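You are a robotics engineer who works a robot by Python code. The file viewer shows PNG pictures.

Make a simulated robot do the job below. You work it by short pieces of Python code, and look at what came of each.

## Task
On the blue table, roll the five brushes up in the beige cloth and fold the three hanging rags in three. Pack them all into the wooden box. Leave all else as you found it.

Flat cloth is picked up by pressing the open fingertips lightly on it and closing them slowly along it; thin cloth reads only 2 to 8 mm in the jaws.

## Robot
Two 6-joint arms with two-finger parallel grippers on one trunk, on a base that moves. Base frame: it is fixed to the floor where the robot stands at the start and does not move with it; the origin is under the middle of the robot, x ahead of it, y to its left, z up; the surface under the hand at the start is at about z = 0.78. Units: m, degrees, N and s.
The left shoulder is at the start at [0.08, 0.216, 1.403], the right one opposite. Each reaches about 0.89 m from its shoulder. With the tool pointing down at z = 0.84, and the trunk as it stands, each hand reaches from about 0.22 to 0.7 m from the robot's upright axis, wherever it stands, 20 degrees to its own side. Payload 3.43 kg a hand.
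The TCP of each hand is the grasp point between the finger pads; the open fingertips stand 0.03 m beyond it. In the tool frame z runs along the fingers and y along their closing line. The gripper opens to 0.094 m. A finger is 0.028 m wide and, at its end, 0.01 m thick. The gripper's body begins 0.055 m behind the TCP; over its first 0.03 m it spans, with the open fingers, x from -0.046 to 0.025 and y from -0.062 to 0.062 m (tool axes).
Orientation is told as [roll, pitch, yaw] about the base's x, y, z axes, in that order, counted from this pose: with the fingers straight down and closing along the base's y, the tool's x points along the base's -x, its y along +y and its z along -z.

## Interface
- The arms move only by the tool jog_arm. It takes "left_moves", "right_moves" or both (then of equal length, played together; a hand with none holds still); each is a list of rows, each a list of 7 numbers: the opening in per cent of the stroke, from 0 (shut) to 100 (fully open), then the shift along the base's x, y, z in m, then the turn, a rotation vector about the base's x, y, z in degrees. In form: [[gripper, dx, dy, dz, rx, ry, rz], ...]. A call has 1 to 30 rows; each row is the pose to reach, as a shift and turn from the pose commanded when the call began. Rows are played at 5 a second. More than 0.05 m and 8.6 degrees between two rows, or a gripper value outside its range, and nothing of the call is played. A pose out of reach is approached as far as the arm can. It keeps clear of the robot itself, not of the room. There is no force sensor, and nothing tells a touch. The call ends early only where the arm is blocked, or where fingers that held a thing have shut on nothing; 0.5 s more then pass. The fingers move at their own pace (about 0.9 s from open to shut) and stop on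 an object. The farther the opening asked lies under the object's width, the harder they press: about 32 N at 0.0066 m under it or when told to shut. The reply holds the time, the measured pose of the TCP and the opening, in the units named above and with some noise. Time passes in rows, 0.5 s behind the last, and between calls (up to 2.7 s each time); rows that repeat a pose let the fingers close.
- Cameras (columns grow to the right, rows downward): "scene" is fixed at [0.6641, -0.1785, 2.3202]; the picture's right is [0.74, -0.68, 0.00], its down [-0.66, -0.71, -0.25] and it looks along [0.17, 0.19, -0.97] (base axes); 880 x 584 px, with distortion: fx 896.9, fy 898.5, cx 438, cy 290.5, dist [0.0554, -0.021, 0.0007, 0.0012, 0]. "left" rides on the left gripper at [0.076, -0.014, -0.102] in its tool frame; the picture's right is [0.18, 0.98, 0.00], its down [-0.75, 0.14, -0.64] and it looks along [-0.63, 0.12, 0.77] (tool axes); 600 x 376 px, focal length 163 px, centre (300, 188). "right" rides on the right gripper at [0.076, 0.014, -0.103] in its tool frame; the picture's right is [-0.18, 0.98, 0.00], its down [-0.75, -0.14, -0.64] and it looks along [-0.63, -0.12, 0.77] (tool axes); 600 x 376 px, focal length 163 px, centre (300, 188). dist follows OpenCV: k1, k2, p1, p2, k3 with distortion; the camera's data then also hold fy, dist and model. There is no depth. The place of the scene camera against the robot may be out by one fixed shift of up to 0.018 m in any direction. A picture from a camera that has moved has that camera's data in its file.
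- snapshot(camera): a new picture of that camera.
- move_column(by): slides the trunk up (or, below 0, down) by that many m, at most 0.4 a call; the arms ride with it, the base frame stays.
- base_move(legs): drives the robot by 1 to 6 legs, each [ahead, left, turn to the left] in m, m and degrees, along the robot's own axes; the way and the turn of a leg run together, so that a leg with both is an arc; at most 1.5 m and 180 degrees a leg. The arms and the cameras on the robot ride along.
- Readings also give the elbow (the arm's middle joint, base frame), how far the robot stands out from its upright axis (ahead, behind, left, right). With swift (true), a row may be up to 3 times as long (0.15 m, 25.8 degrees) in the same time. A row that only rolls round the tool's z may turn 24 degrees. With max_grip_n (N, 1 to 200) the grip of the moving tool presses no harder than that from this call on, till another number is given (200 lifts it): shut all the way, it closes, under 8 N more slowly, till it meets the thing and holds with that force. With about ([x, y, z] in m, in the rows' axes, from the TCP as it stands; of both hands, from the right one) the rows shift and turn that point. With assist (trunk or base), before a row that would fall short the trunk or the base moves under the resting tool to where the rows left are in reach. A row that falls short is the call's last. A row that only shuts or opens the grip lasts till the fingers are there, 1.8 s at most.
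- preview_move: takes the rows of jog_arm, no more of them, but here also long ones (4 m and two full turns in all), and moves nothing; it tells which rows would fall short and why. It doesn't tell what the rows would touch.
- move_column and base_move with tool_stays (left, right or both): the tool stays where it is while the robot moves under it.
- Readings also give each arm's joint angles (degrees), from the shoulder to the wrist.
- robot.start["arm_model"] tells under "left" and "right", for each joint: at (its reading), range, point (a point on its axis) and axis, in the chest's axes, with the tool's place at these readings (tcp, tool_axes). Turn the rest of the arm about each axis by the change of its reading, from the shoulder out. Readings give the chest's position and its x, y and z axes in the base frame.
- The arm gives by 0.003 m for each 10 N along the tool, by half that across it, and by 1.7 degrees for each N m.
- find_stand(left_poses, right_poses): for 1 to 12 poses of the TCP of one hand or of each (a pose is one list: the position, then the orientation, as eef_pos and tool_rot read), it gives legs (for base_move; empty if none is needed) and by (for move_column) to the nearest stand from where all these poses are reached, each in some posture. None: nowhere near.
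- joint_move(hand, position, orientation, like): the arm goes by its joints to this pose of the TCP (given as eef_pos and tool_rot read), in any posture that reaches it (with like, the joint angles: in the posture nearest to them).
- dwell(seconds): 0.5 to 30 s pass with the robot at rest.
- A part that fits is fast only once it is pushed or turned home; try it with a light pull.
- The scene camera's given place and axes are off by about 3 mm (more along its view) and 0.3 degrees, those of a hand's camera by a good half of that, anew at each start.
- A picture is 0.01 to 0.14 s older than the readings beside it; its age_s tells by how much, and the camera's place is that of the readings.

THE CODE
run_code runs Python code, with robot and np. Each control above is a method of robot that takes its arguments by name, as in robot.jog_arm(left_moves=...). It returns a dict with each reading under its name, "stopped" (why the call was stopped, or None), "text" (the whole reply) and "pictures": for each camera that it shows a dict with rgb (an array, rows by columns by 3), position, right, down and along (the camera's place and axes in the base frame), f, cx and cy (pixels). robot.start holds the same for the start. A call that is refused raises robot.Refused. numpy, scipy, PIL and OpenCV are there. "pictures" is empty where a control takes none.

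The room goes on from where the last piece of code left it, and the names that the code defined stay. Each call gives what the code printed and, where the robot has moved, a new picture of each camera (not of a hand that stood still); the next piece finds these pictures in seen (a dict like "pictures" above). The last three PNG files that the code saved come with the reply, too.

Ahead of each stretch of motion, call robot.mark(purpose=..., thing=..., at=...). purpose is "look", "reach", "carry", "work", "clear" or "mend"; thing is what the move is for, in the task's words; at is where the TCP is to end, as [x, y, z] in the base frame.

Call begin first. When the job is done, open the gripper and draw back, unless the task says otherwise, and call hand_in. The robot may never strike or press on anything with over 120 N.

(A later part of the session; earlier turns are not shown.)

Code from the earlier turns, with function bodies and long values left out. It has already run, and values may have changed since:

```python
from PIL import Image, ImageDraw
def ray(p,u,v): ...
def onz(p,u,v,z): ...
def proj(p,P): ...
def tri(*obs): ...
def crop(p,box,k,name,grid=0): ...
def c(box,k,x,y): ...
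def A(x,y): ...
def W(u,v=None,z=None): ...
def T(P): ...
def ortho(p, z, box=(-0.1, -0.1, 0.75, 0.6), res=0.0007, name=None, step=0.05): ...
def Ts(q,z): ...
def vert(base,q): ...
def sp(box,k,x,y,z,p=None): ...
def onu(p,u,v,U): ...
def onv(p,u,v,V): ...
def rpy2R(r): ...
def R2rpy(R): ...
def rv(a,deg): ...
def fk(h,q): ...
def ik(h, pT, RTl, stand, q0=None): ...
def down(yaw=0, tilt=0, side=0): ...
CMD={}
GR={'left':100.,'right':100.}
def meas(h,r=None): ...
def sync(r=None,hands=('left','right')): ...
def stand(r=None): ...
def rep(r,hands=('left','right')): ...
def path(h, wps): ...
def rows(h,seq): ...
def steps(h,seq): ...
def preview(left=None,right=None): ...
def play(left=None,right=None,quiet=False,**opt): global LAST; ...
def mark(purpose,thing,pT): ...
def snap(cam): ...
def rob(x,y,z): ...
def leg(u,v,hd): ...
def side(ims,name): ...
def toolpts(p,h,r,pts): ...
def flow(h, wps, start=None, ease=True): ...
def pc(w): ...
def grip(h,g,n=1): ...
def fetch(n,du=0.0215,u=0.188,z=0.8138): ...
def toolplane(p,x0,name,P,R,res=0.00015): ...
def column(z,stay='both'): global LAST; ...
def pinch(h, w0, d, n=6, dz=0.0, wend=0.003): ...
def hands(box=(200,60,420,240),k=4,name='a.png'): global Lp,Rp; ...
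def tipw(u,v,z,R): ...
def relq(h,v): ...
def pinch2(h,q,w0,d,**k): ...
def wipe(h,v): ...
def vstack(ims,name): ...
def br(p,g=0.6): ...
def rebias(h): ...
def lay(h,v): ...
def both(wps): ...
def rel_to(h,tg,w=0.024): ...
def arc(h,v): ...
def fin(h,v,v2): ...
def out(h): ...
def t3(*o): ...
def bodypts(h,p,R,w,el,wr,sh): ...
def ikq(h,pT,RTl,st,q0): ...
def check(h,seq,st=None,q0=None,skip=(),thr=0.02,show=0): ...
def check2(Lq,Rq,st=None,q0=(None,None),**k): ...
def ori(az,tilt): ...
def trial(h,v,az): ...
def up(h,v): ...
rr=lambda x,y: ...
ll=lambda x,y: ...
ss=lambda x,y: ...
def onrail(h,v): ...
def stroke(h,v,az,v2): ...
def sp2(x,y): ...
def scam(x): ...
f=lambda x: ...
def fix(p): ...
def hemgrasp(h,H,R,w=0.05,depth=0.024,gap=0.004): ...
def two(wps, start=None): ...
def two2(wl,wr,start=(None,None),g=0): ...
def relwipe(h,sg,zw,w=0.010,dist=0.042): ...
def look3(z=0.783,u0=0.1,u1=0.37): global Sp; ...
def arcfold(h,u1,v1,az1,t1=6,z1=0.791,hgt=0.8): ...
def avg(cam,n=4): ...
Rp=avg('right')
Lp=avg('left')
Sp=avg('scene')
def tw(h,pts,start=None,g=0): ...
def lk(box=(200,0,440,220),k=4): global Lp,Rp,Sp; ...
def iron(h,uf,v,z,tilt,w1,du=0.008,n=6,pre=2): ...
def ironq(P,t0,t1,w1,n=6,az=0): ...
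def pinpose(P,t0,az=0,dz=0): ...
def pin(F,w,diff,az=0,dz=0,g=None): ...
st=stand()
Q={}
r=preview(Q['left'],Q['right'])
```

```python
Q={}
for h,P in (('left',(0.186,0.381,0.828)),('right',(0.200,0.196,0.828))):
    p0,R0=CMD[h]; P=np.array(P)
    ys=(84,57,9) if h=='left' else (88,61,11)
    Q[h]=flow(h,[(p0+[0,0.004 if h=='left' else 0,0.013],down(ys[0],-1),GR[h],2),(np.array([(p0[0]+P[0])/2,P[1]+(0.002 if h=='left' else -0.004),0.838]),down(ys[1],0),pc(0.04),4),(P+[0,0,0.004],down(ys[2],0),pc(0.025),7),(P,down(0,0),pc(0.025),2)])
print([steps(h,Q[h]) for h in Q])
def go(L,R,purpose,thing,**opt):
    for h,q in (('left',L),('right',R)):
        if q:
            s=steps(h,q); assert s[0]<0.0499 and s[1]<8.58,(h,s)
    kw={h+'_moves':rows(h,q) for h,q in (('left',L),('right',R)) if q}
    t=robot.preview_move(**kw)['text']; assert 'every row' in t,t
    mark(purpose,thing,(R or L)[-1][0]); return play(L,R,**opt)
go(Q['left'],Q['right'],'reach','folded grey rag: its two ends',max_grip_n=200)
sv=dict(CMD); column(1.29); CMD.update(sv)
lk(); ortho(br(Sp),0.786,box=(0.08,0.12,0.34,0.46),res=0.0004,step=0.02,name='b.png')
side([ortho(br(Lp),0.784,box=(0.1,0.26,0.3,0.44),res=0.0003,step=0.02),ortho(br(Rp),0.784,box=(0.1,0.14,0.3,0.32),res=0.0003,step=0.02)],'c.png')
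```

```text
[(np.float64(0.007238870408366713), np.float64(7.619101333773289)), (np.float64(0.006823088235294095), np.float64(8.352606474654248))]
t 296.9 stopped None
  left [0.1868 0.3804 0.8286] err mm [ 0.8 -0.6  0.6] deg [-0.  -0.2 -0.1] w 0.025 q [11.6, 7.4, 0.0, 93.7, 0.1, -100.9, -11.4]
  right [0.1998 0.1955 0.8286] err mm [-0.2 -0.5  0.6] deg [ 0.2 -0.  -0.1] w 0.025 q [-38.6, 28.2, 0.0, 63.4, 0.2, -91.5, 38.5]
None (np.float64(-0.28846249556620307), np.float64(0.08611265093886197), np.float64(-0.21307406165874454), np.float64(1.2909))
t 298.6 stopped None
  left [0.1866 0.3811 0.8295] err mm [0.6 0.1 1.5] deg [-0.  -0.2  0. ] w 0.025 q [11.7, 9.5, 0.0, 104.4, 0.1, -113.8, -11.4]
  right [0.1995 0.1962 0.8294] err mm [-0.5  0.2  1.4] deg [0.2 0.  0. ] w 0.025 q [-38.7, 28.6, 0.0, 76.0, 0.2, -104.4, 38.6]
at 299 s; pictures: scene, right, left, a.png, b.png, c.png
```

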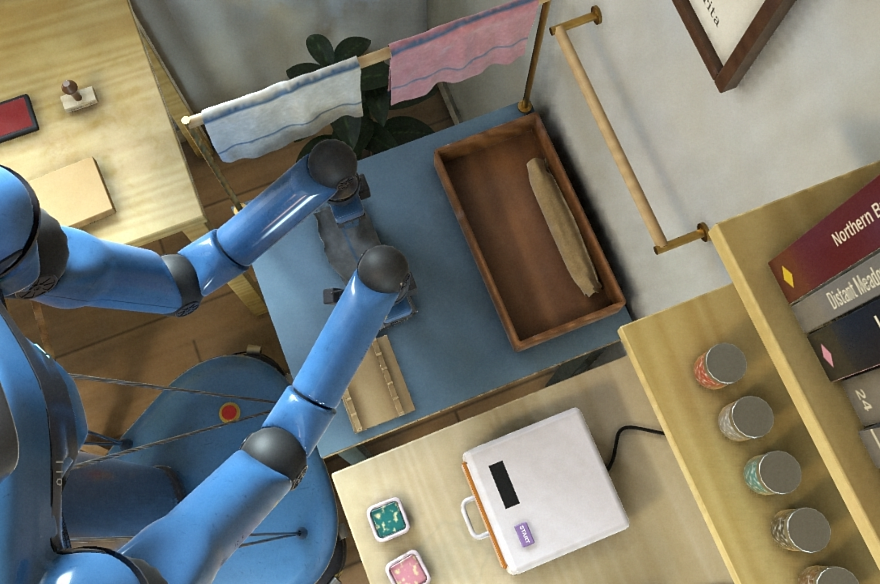

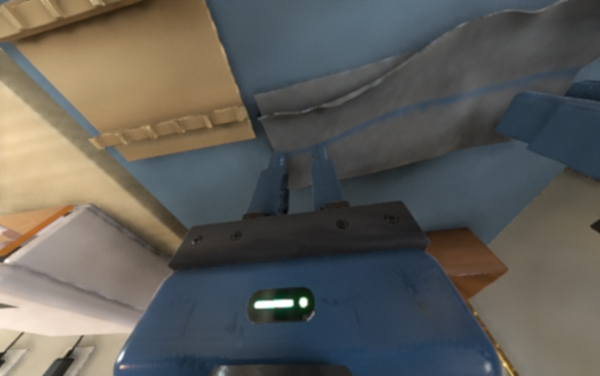

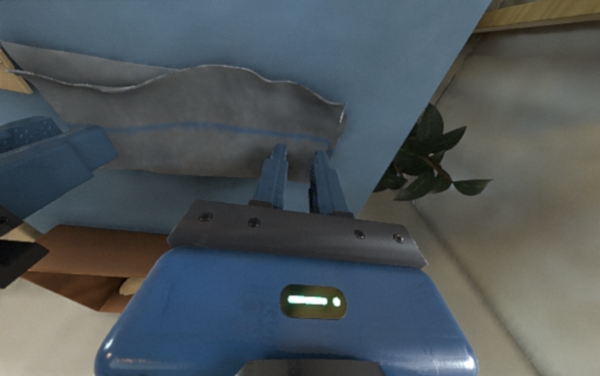

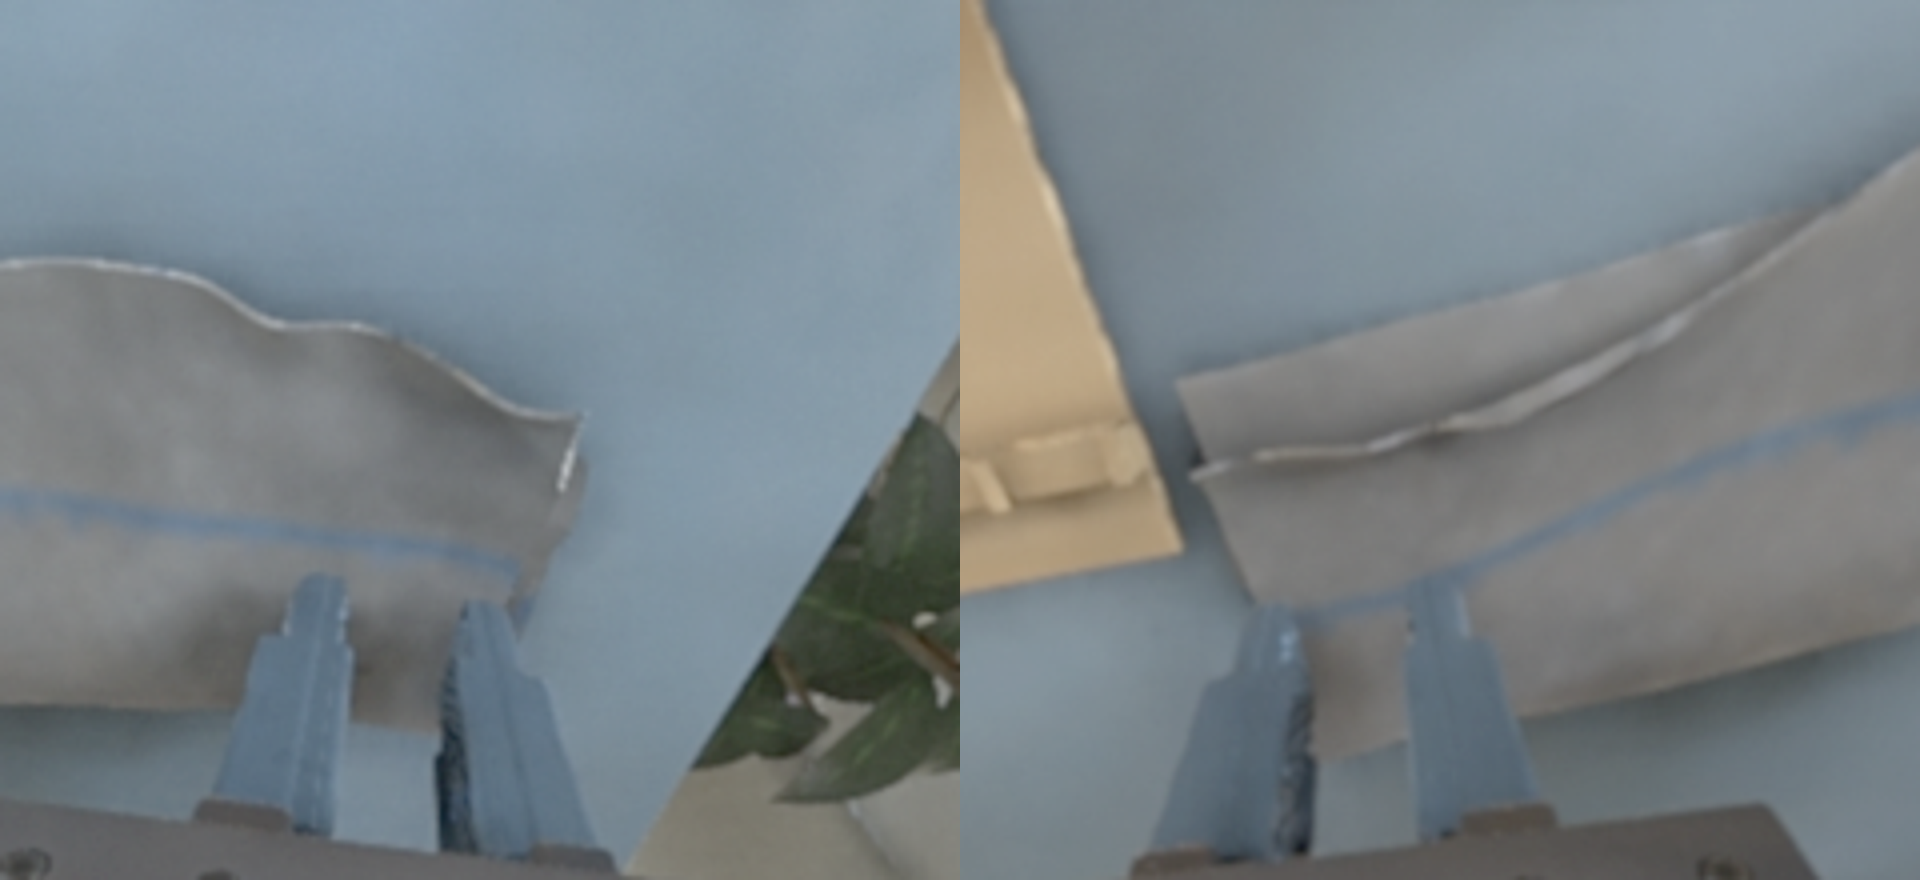

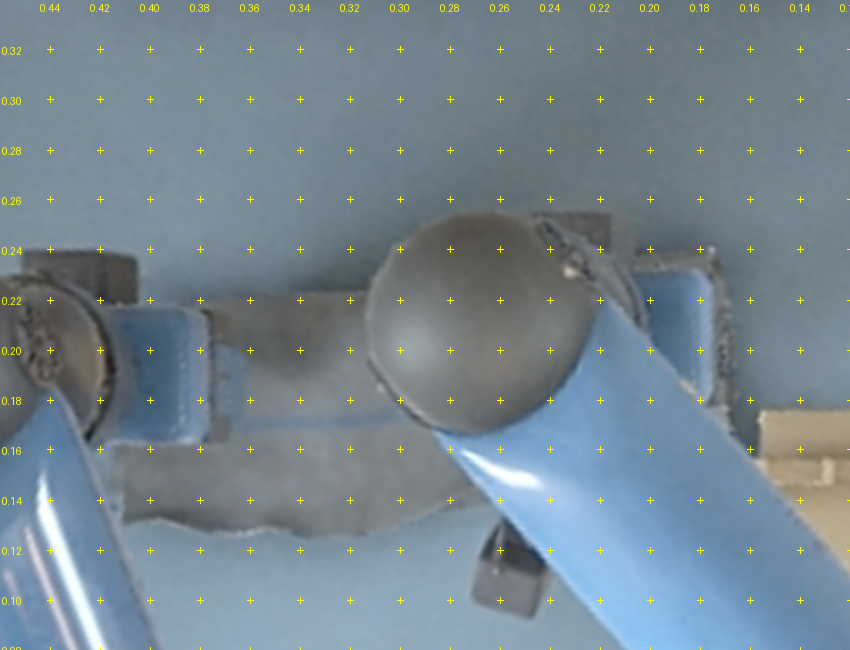

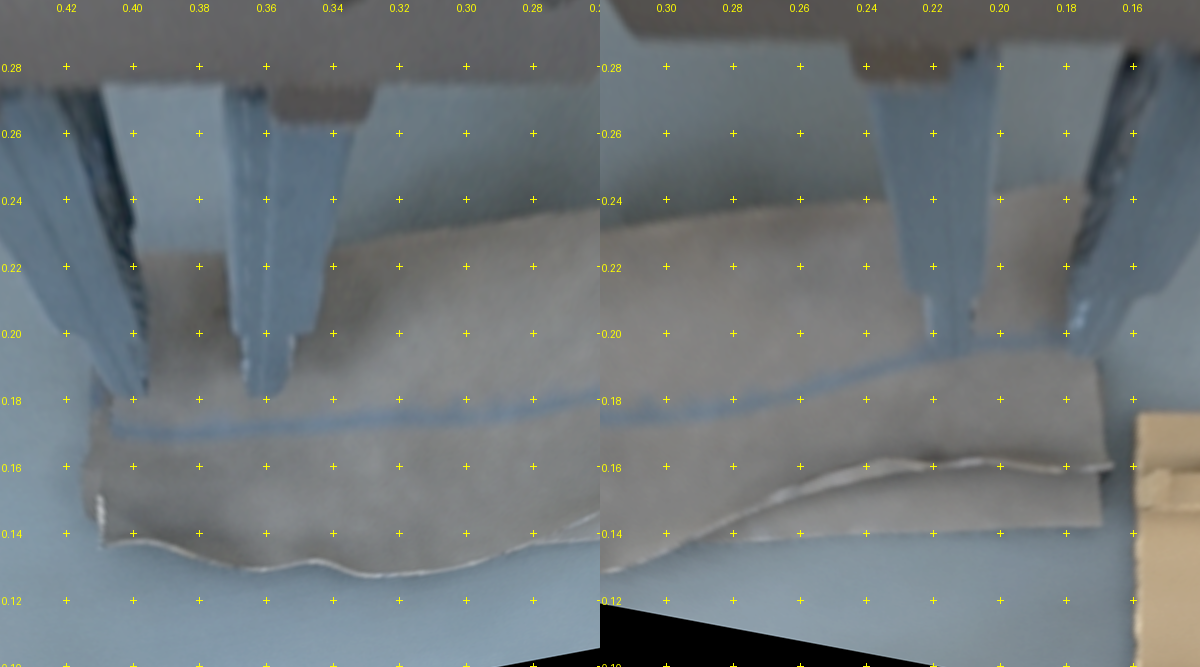

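```python
Q={}
for h,P,d in (('left',(0.178,0.381,0.8112),-1),('right',(0.197,0.198,0.8110),1)):
    R=down(0,0); P=np.array(P)
    q=flow(h,[(P+[0,0,0.007],R,pc(0.025),2),(P,R,pc(0.025),2)])
    Q[h]=pinch2(h,q,0.025,(0,d,0),wend=0.007)
go(Q['left'],Q['right'],'reach','folded grey rag: pinch its two ends',max_grip_n=15)
lk((100,40,500,220),2)
side([Image.fromarray(br(p)['rgb']).crop((220,60,380,220)).resize((960,960),Image.BICUBIC) for p in (Lp,Rp)],'b.png')
```

```text
t 307.2 stopped None
  left [0.1785 0.3722 0.8138] err mm [0.5 0.2 2.6] deg [-0.1 -0.3 -0.2] w 0.002 q [10.7, 7.4, 0.0, 104.1, 0.2, -111.3, -10.7]
  right [0.1967 0.2068 0.8137] err mm [-0.3 -0.2  2.7] deg [ 0.1 -0.1 -0.2] w 0.0 q [-39.8, 29.2, 0.0, 72.1, 0.0, -101.1, 39.8]
at 307 s; pictures: scene, right, left, a.png, b.png
```

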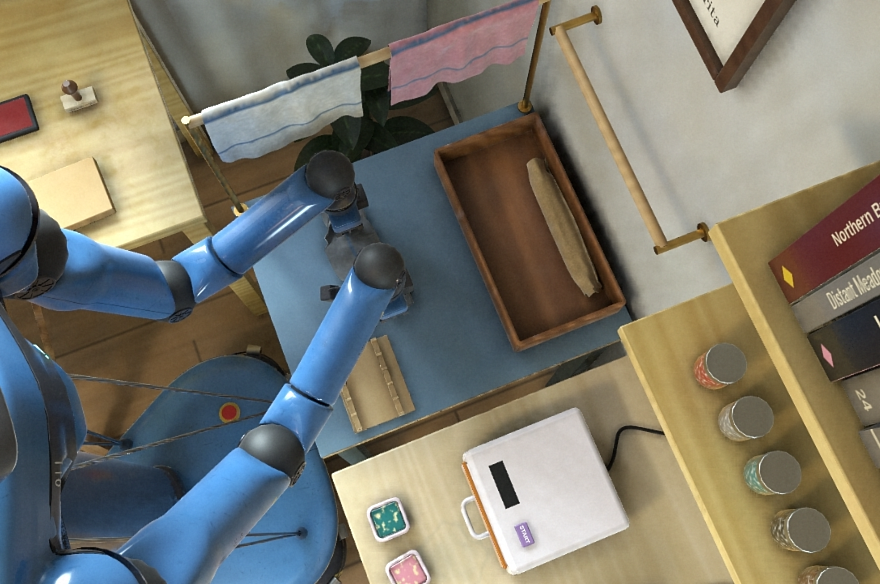

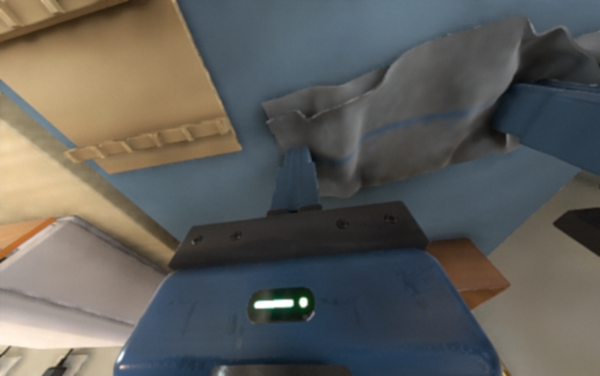

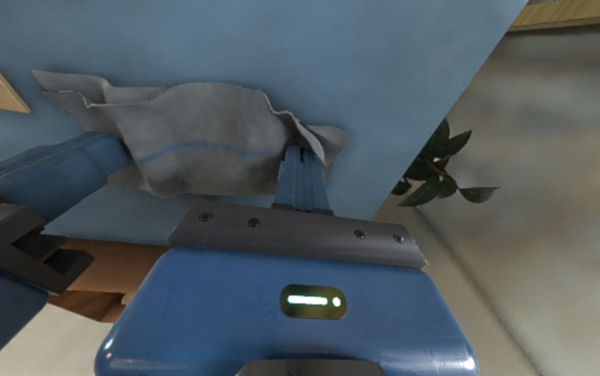

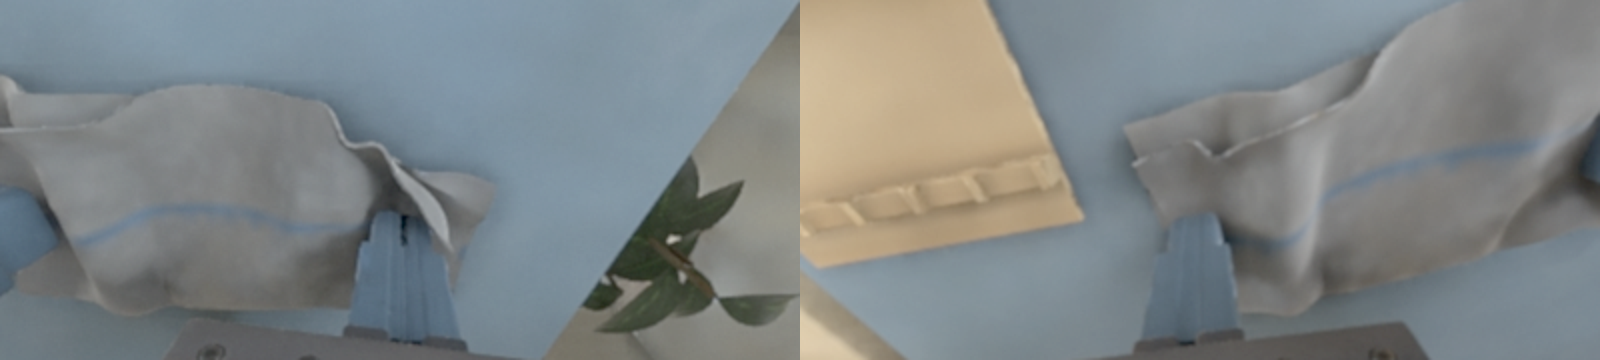

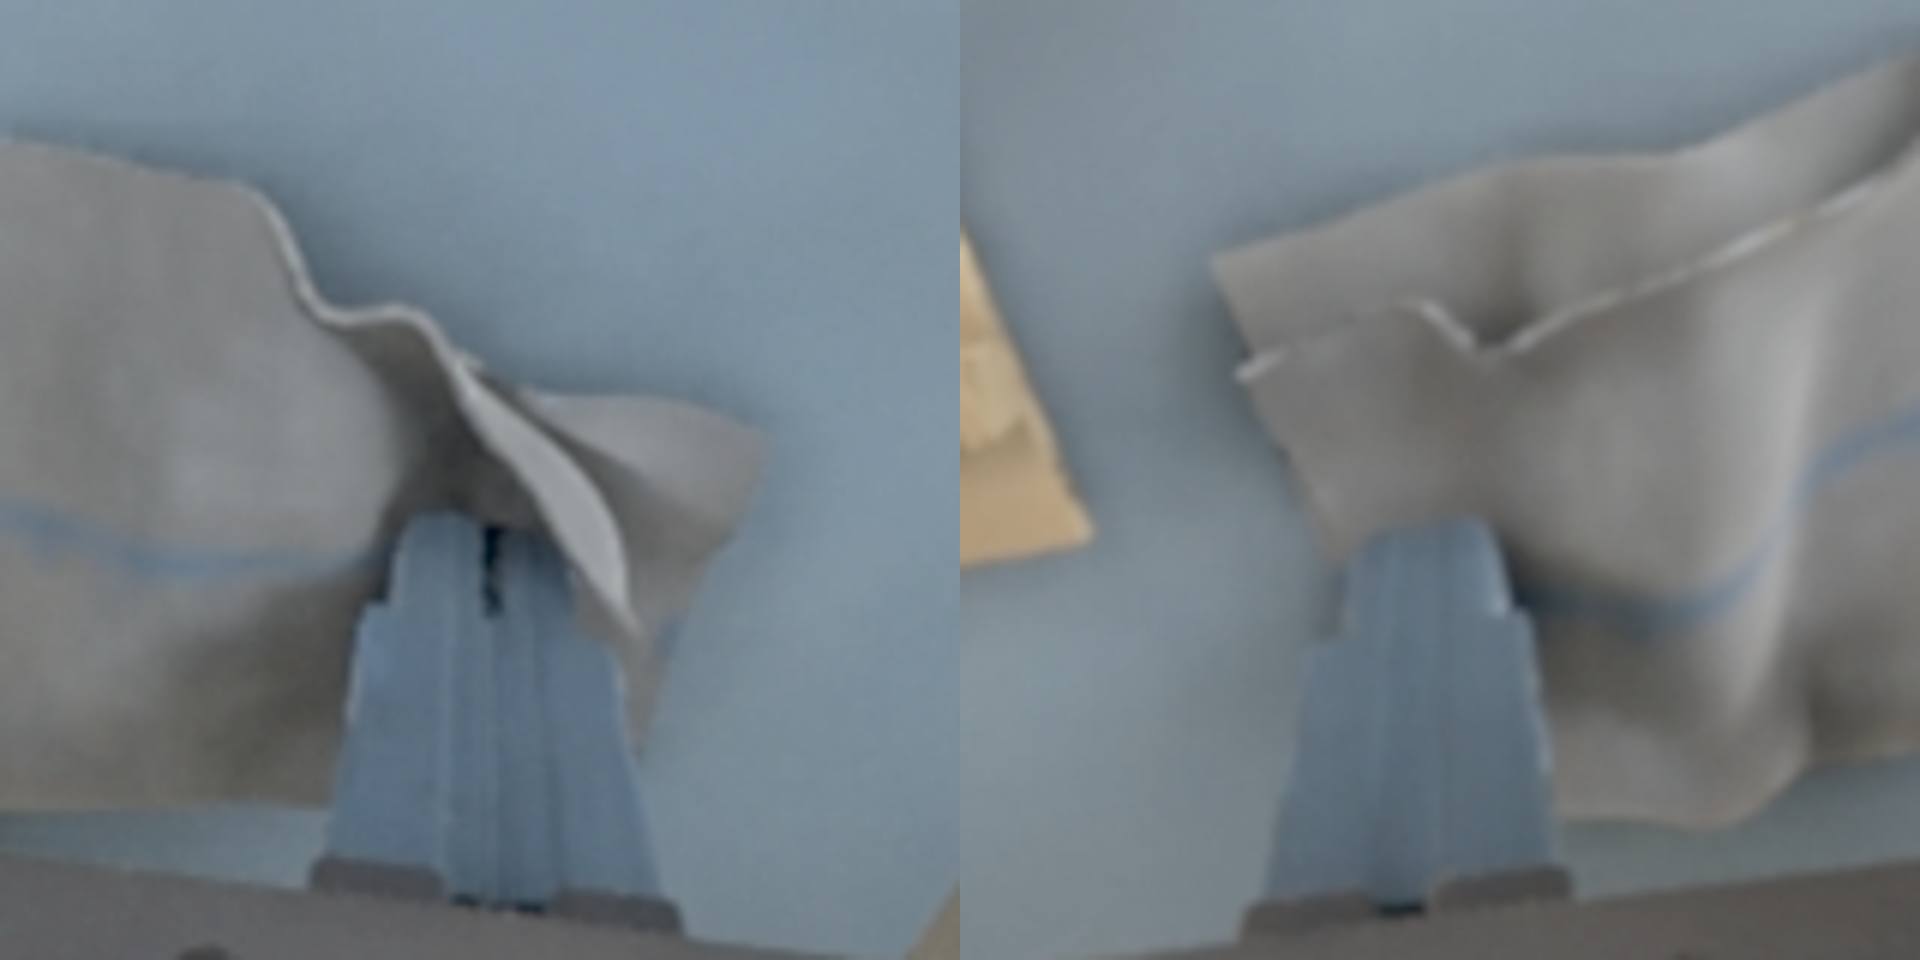

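```python
side([ortho(br(Lp),0.784,box=(0.1,0.24,0.3,0.44),res=0.0003,step=0.02),ortho(br(Rp),0.784,box=(0.1,0.14,0.3,0.34),res=0.0003,step=0.02)],'c.png')
ortho(br(Sp),0.786,box=(0.08,0.12,0.34,0.46),res=0.0004,step=0.02,name='b.png')
```

```text
at 307 s; pictures: c.png, b.png
```

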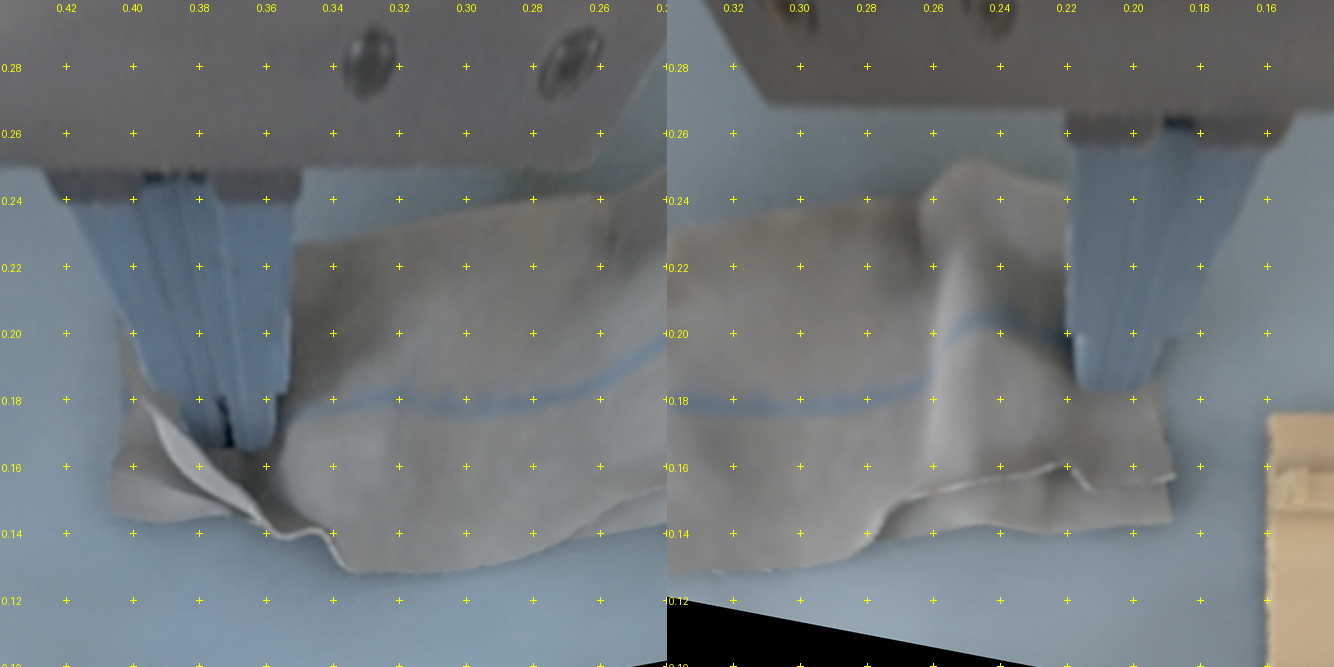

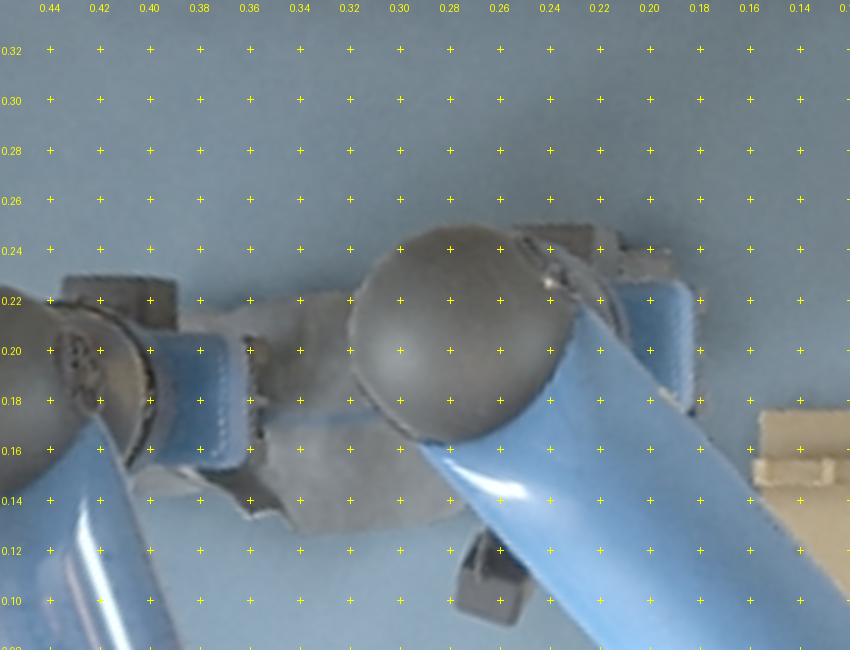

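```python
def endpose(h,I,w,diff=0.0017,w0=0.028,g=None,dz=0,tilt=0):
    # I = middle of the inner fingertip; outer finger lies diff lower at opening w0
    sg=1 if h=='left' else -1
    th=np.degrees(np.arcsin(diff/(w0+0.010))); R=down(0,tilt,-sg*th)
    y=R[:,1]*np.sign(R[1,1])*sg
    return (np.array(I)+y*(w/2+0.005)-0.03*R[:,2]+[0,0,dz],R,pc(w if g is None else g))
Q={}
for h,dv,I in (('left',0.016,(0.177,0.381,0.781)),('right',-0.021,(0.200,0.201,0.781))):
    p0,R0=CMD[h]; P1=p0+[0.002 if h=='right' else 0,dv,0.0008]; e=endpose(h,I,0.028,dz=0.016)
    Q[h]=flow(h,[(P1,R0,0,5),(P1+[0,0,0.003],R0,pc(0.008),1),(P1+[0,0,0.014],R0,pc(0.016),2),(e[0],e[1],e[2],3)])
check2(Q['left'],Q['right'],skip=('table',))
go(Q['left'],Q['right'],'mend','folded grey rag: draw it flat and grip its ends anew',max_grip_n=200)
def ends(u0=0.1,u1=0.3):
    lk((100,40,500,220),2)
    side([ortho(br(Lp),0.784,box=(u0,0.26,u1,0.45),res=0.0003,step=0.02),ortho(br(Rp),0.784,box=(u0,0.13,u1,0.32),res=0.0003,step=0.02)],'c.png')
ends()
```

```text
left end q [  16.    9.  104.    3. -114.  -15.] max joint step 1.3 near: {'white': (-0.003, 'fore', 11)}
right end q [ -37.   26.   79.    2. -104.   37.] max joint step 1.1 near: {'rack': (0.008, 'finger', 11)}
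arms apart min 0.05 row 1
t 310.0 stopped None
  left [0.1773 0.4012 0.8264] err mm [ 0.3 -0.1  0.3] deg [ 0.3 -0.4  0. ] w 0.0281 q [15.9, 8.9, 0.0, 104.6, 2.6, -113.7, -14.7]
  right [0.2    0.181  0.8271] err mm [-0.   0.3  1. ] deg [-0.1  0.1 -0.1] w 0.0281 q [-36.6, 26.2, 0.0, 79.5, 2.1, -104.2, 37.1]
at 310 s; pictures: scene, right, left, a.png, c.png
```

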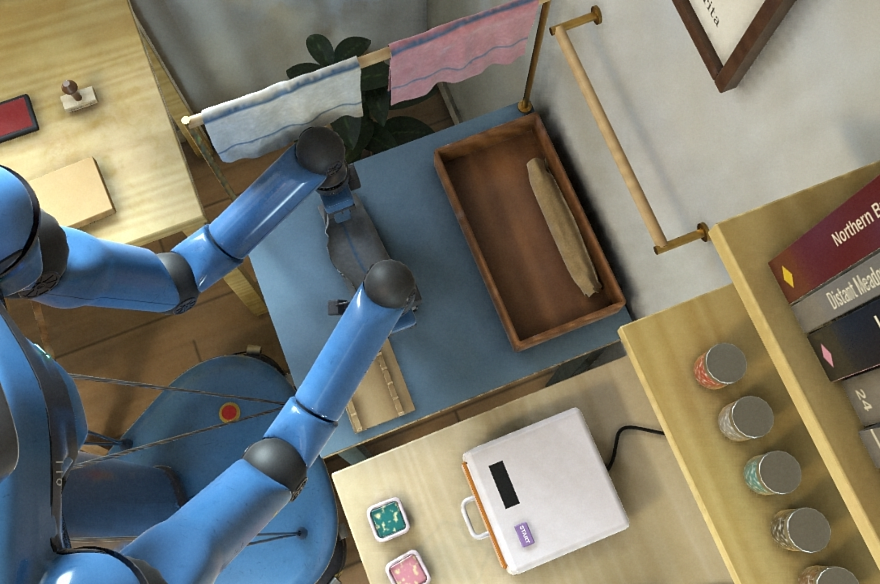

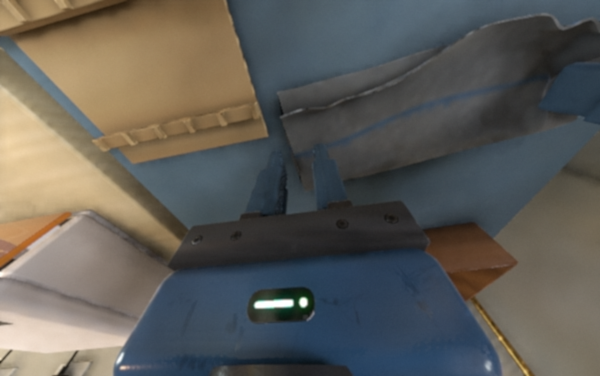

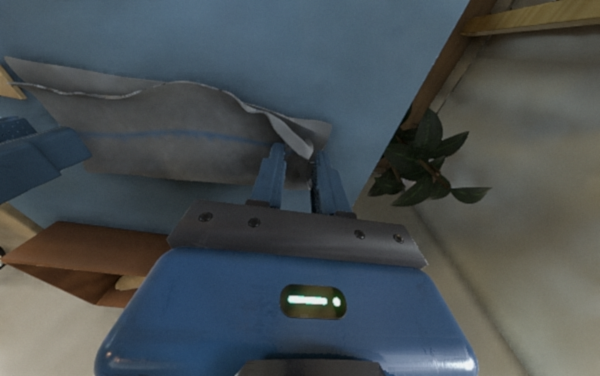

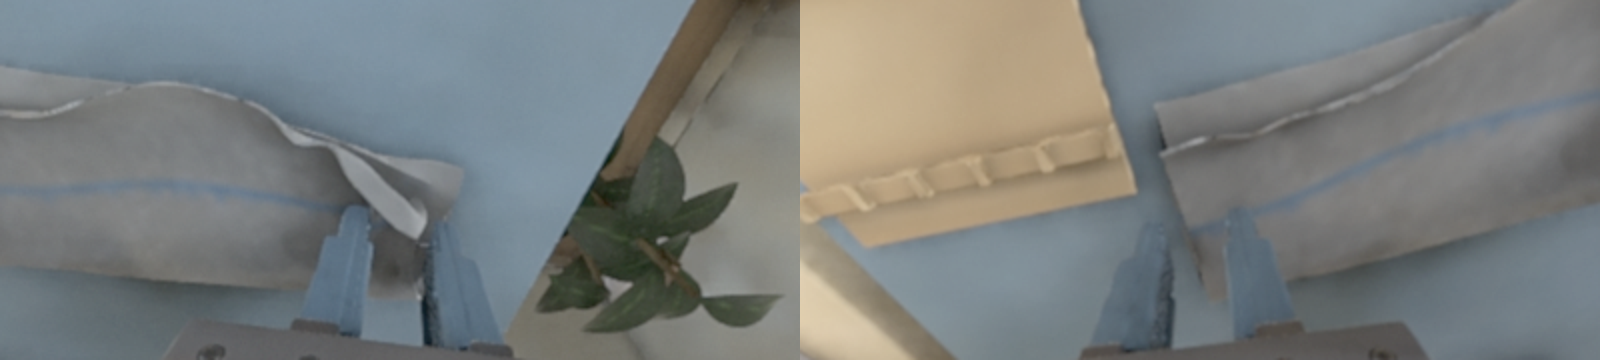

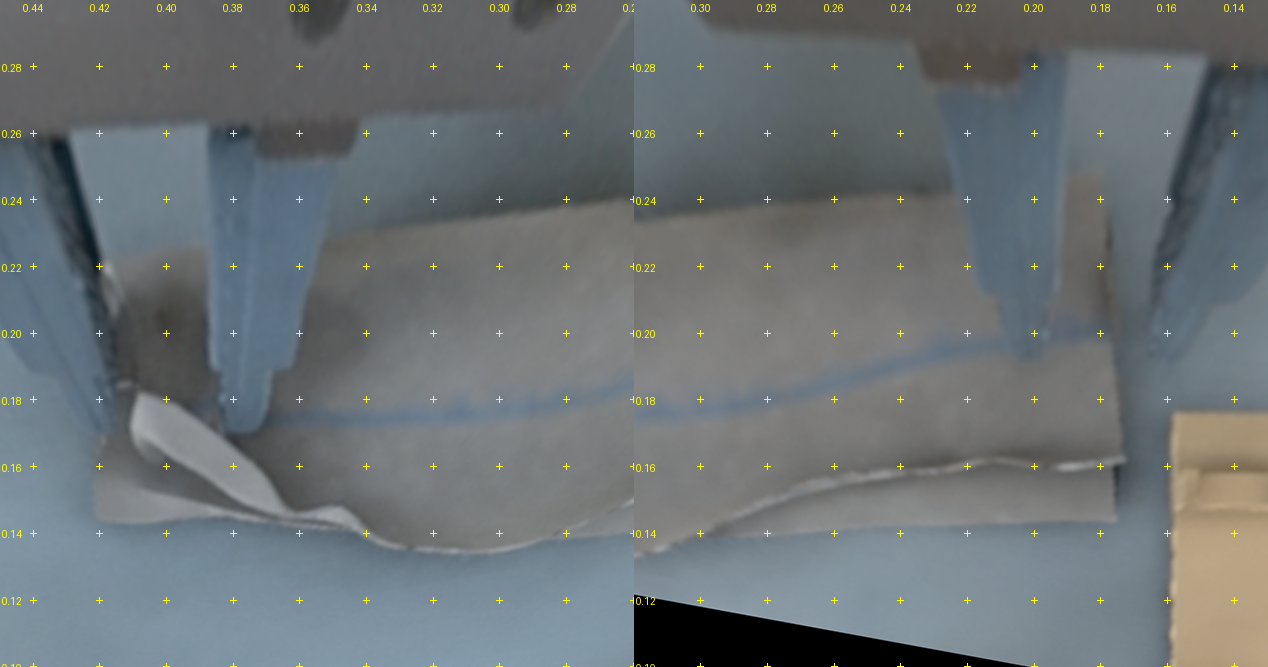

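```python
def endclose(h,I,w0=0.028,wend=0.005,n=7,**k):
    q=[]
    for i in range(1,n+3):
        w=w0*max(0,1-i/n); wl=max(wend,w0*min(1,max(0,1-(i-1.2)/n)))
        q.append(endpose(h,I,wl,g=w,w0=w0,**k))
    return q
IL=np.array([0.180,0.389,0.7812]); IR=np.array([0.200,0.207,0.7810])
kl=dict(diff=0.0012); kr=dict(diff=0.0017)
def wp(e,n): return (e[0],e[1],e[2],n)
qL=flow('left',[wp(endpose('left',IL+[0.024,0,0],0.028,dz=0.016,**kl),2),wp(endpose('left',IL+[0.021,0,0],0.028,dz=0.008,**kl),2),wp(endpose('left',IL+[0.001,0,0],0.028,dz=0.006,**kl),3),wp(endpose('left',IL,0.028,**kl),2)])+endclose('left',IL,**kl)
qR=flow('right',[wp(endpose('right',IR,0.028,dz=0.012,**kr),4),wp(endpose('right',IR,0.028,dz=0.006,**kr),3),wp(endpose('right',IR,0.028,**kr),2)])+endclose('right',IR,**kr)
check2(qL,qR,skip=('table',))
go(qL,qR,'reach','folded grey rag: pinch its two ends',max_grip_n=15)
ends()
side([Image.fromarray(br(p)['rgb']).crop((220,60,380,220)).resize((960,960),Image.BICUBIC) for p in (Lp,Rp)],'b.png')
```

```text
left end q [  15.    9.  102.    2. -111.  -14.] max joint step 3.4 near: {'white': (-0.008, 'fore', 10)}
right end q [ -38.   28.   74.    2. -100.   38.] max joint step 0.6 near: {'rack': (0.008, 'finger', 1)}
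arms apart min 0.081 row 16
t 319.6 stopped None
  left [0.18   0.3979 0.8157] err mm [-0.   0.5  4.8] deg [ 0.  -0.5 -0.3] w 0.0055 q [15.2, 8.7, 0.0, 102.8, 2.1, -111.5, -14.5]
  right [0.1989 0.1979 0.813 ] err mm [-1.1 -0.2  2.4] deg [-0.1 -0.3 -0.2] w 0.0031 q [-38.2, 27.4, 0.0, 74.8, 1.8, -100.5, 38.6]
at 320 s; pictures: scene, right, left, a.png, c.png, b.png
```

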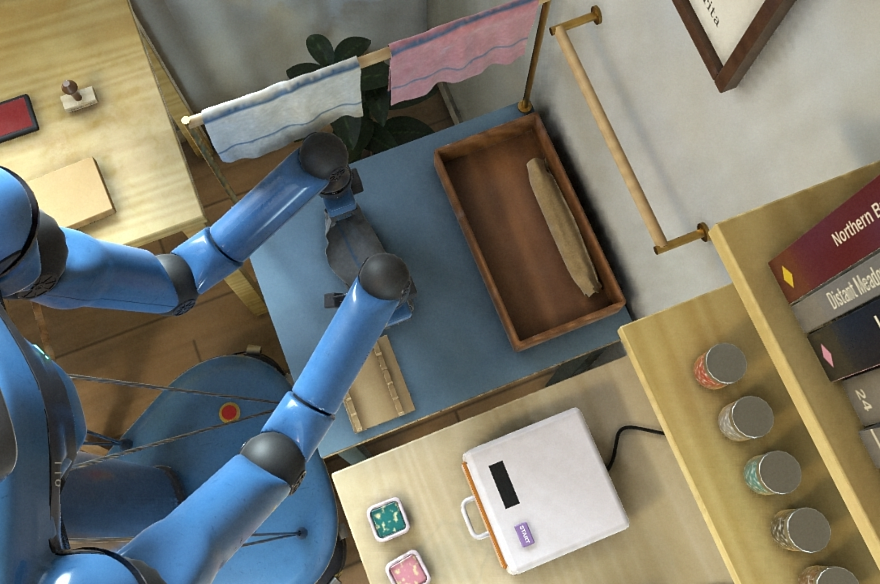

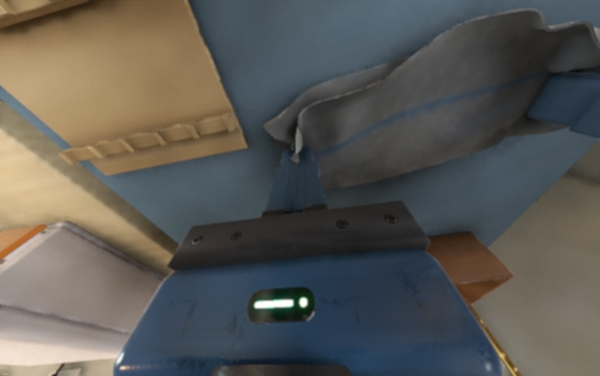

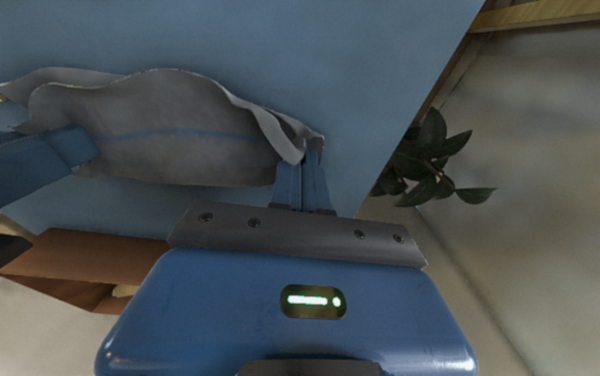

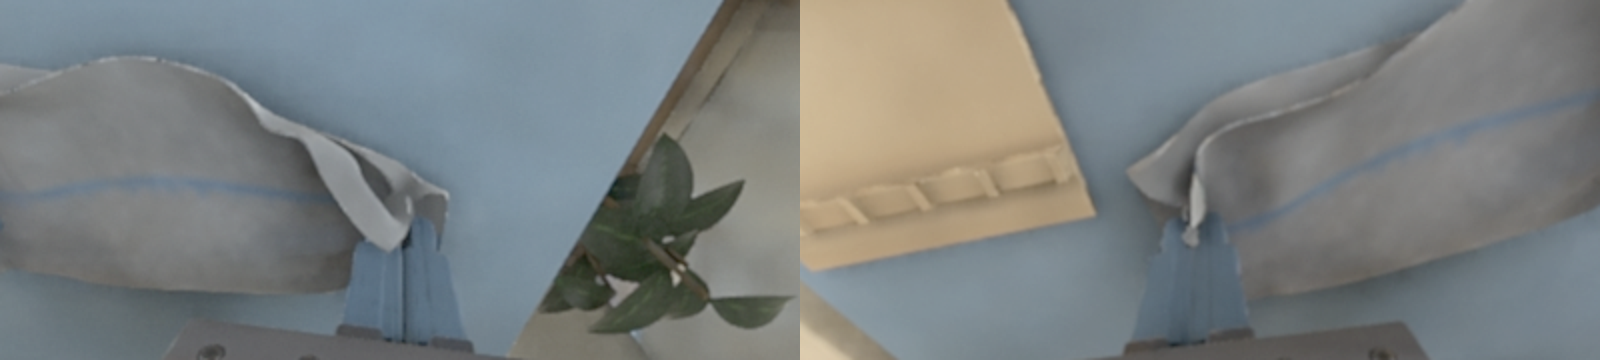

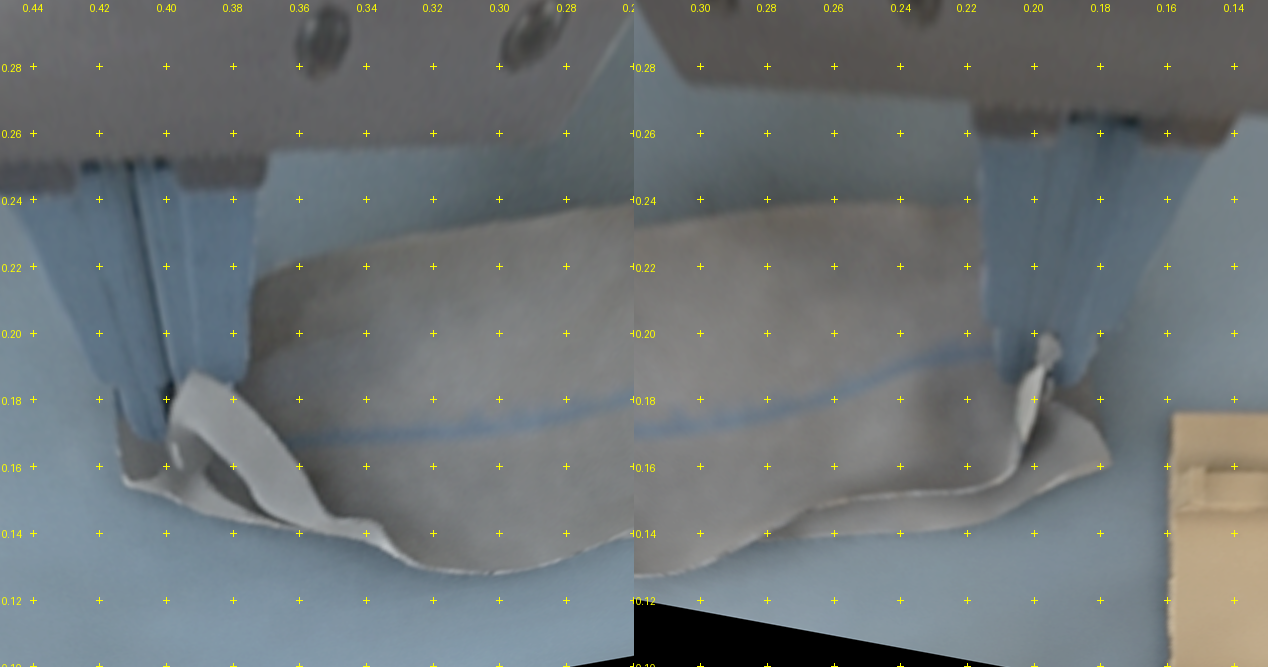

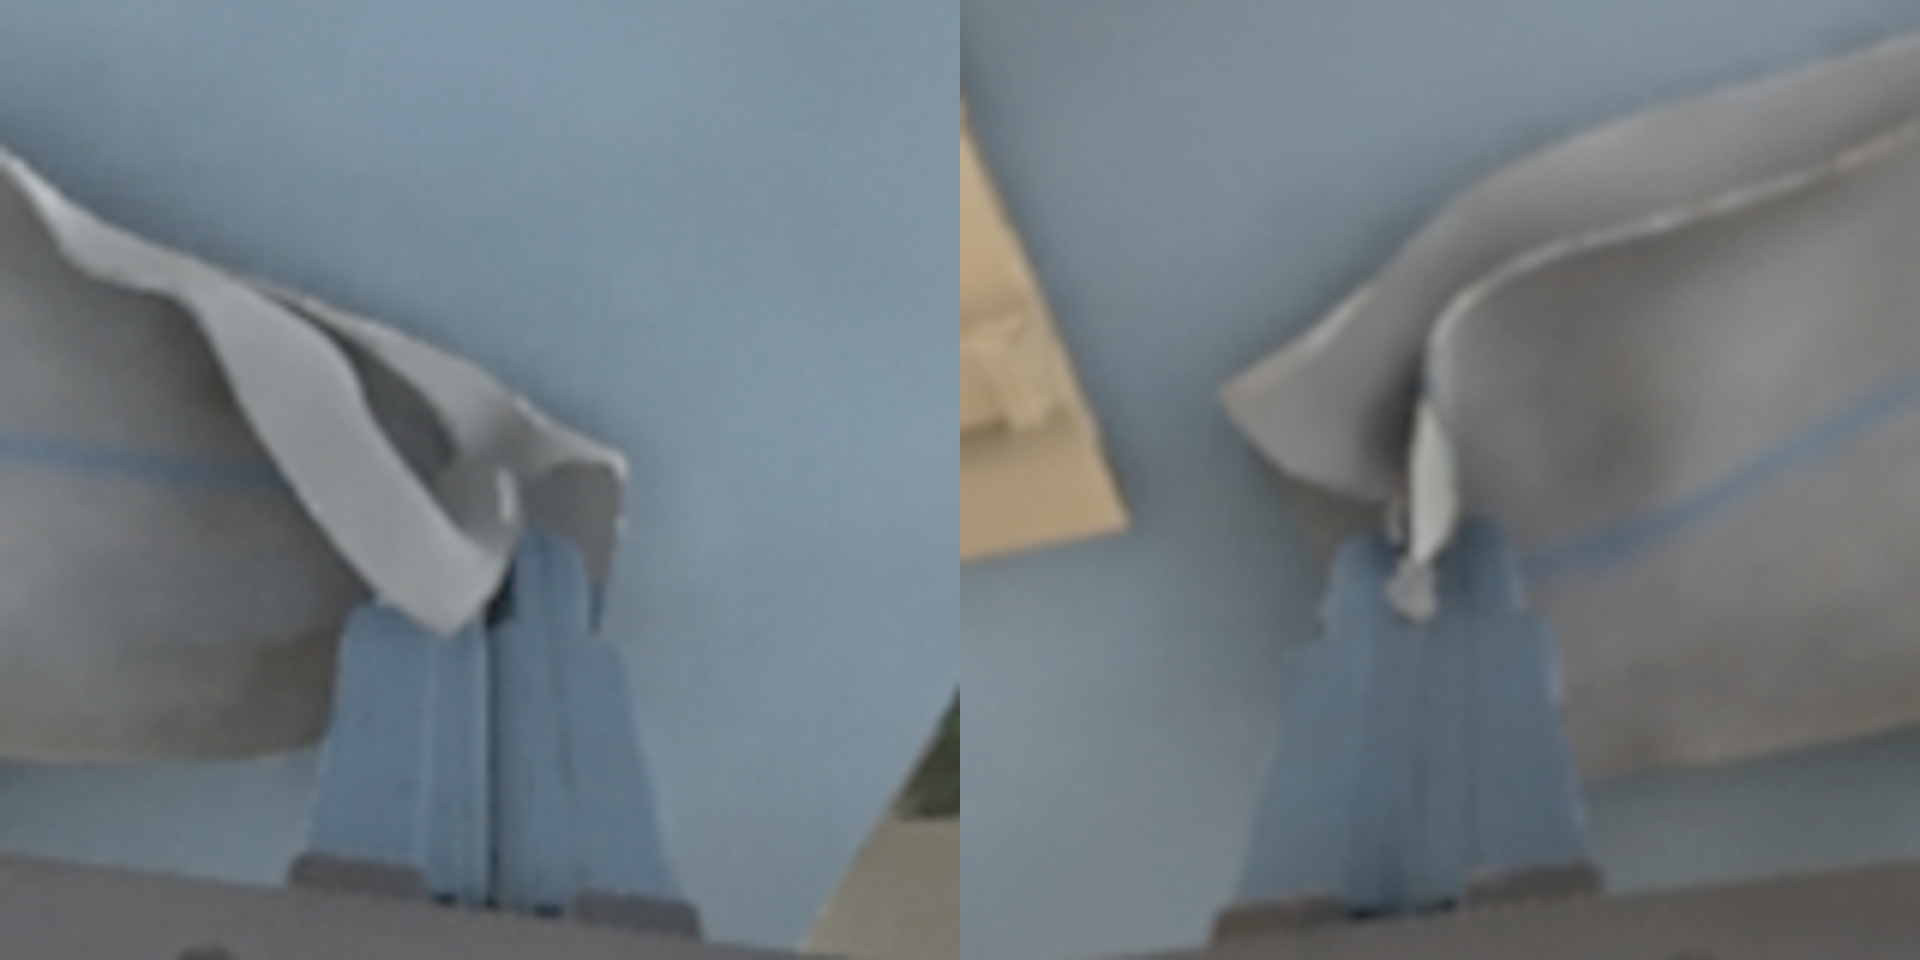

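```python
def tipof(h): p,R=CMD[h]; return p+0.03*R[:,2]
def dpath(h,pts,g=0,start=None):
    # pts: (u,v,z of the tips,tilt,side,yaw,n)
    return flow(h,[(tipw(u,v,z,down(y,t,s)),down(y,t,s),g,n) for (u,v,z,t,s,y,n) in pts],start=start)
tl,tr=tipof('left'),tipof('right'); print(tl,tr)
qL=dpath('left',[(0.183,0.394,0.806,2,-1.5,0,3),(0.215,0.365,0.853,9,-1,0,4),(0.285,0.33,0.880,14,0,0,4)])
qR=dpath('right',[(0.202,0.194,0.806,2,2,0,3),(0.229,0.163,0.853,9,1,0,4),(0.293,0.127,0.880,14,0,0,4)])
check2(qL,qR,skip=('table',))
go(qL,qR,'carry','folded grey rag to the box')
lk((0,0,600,260),1); crop(br(Sp),(330,180,520,380),5,'b.png')
vstack([Image.fromarray(br(p)['rgb']).crop(b).resize((1600,880),Image.BICUBIC) for p,b in ((Lp,(0,0,400,220)),(Rp,(200,0,600,220)))],'c.png')
```

```text
[0.18   0.3965 0.781 ] [0.2    0.1995 0.7807]
left end q [   4.   19.  105.    1. -110.   -3.] max joint step 2.6 near: {'white': (0.004, 'fore', 1)}
right end q [ -30.   30.   86.   -7. -105.   27.] max joint step 2.9 near: {}
arms apart min 0.079 row 11
t 322.3 stopped None
  left [0.2784 0.3289 0.9096] err mm [ 0.6 -1.1  0.5] deg [-0.2 -0.1 -0.3] w 0.0035 q [4.0, 19.1, 0.0, 105.1, 1.3, -110.1, -3.5]
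  right [0.2857 0.1269 0.9107] err mm [-0.  -0.1  1.6] deg [0.4 0.  0.2] w 0.0031 q [-30.0, 30.3, 0.0, 87.2, -6.7, -104.9, 27.2]
at 323 s; pictures: scene, right, left, a.png, b.png, c.png
```

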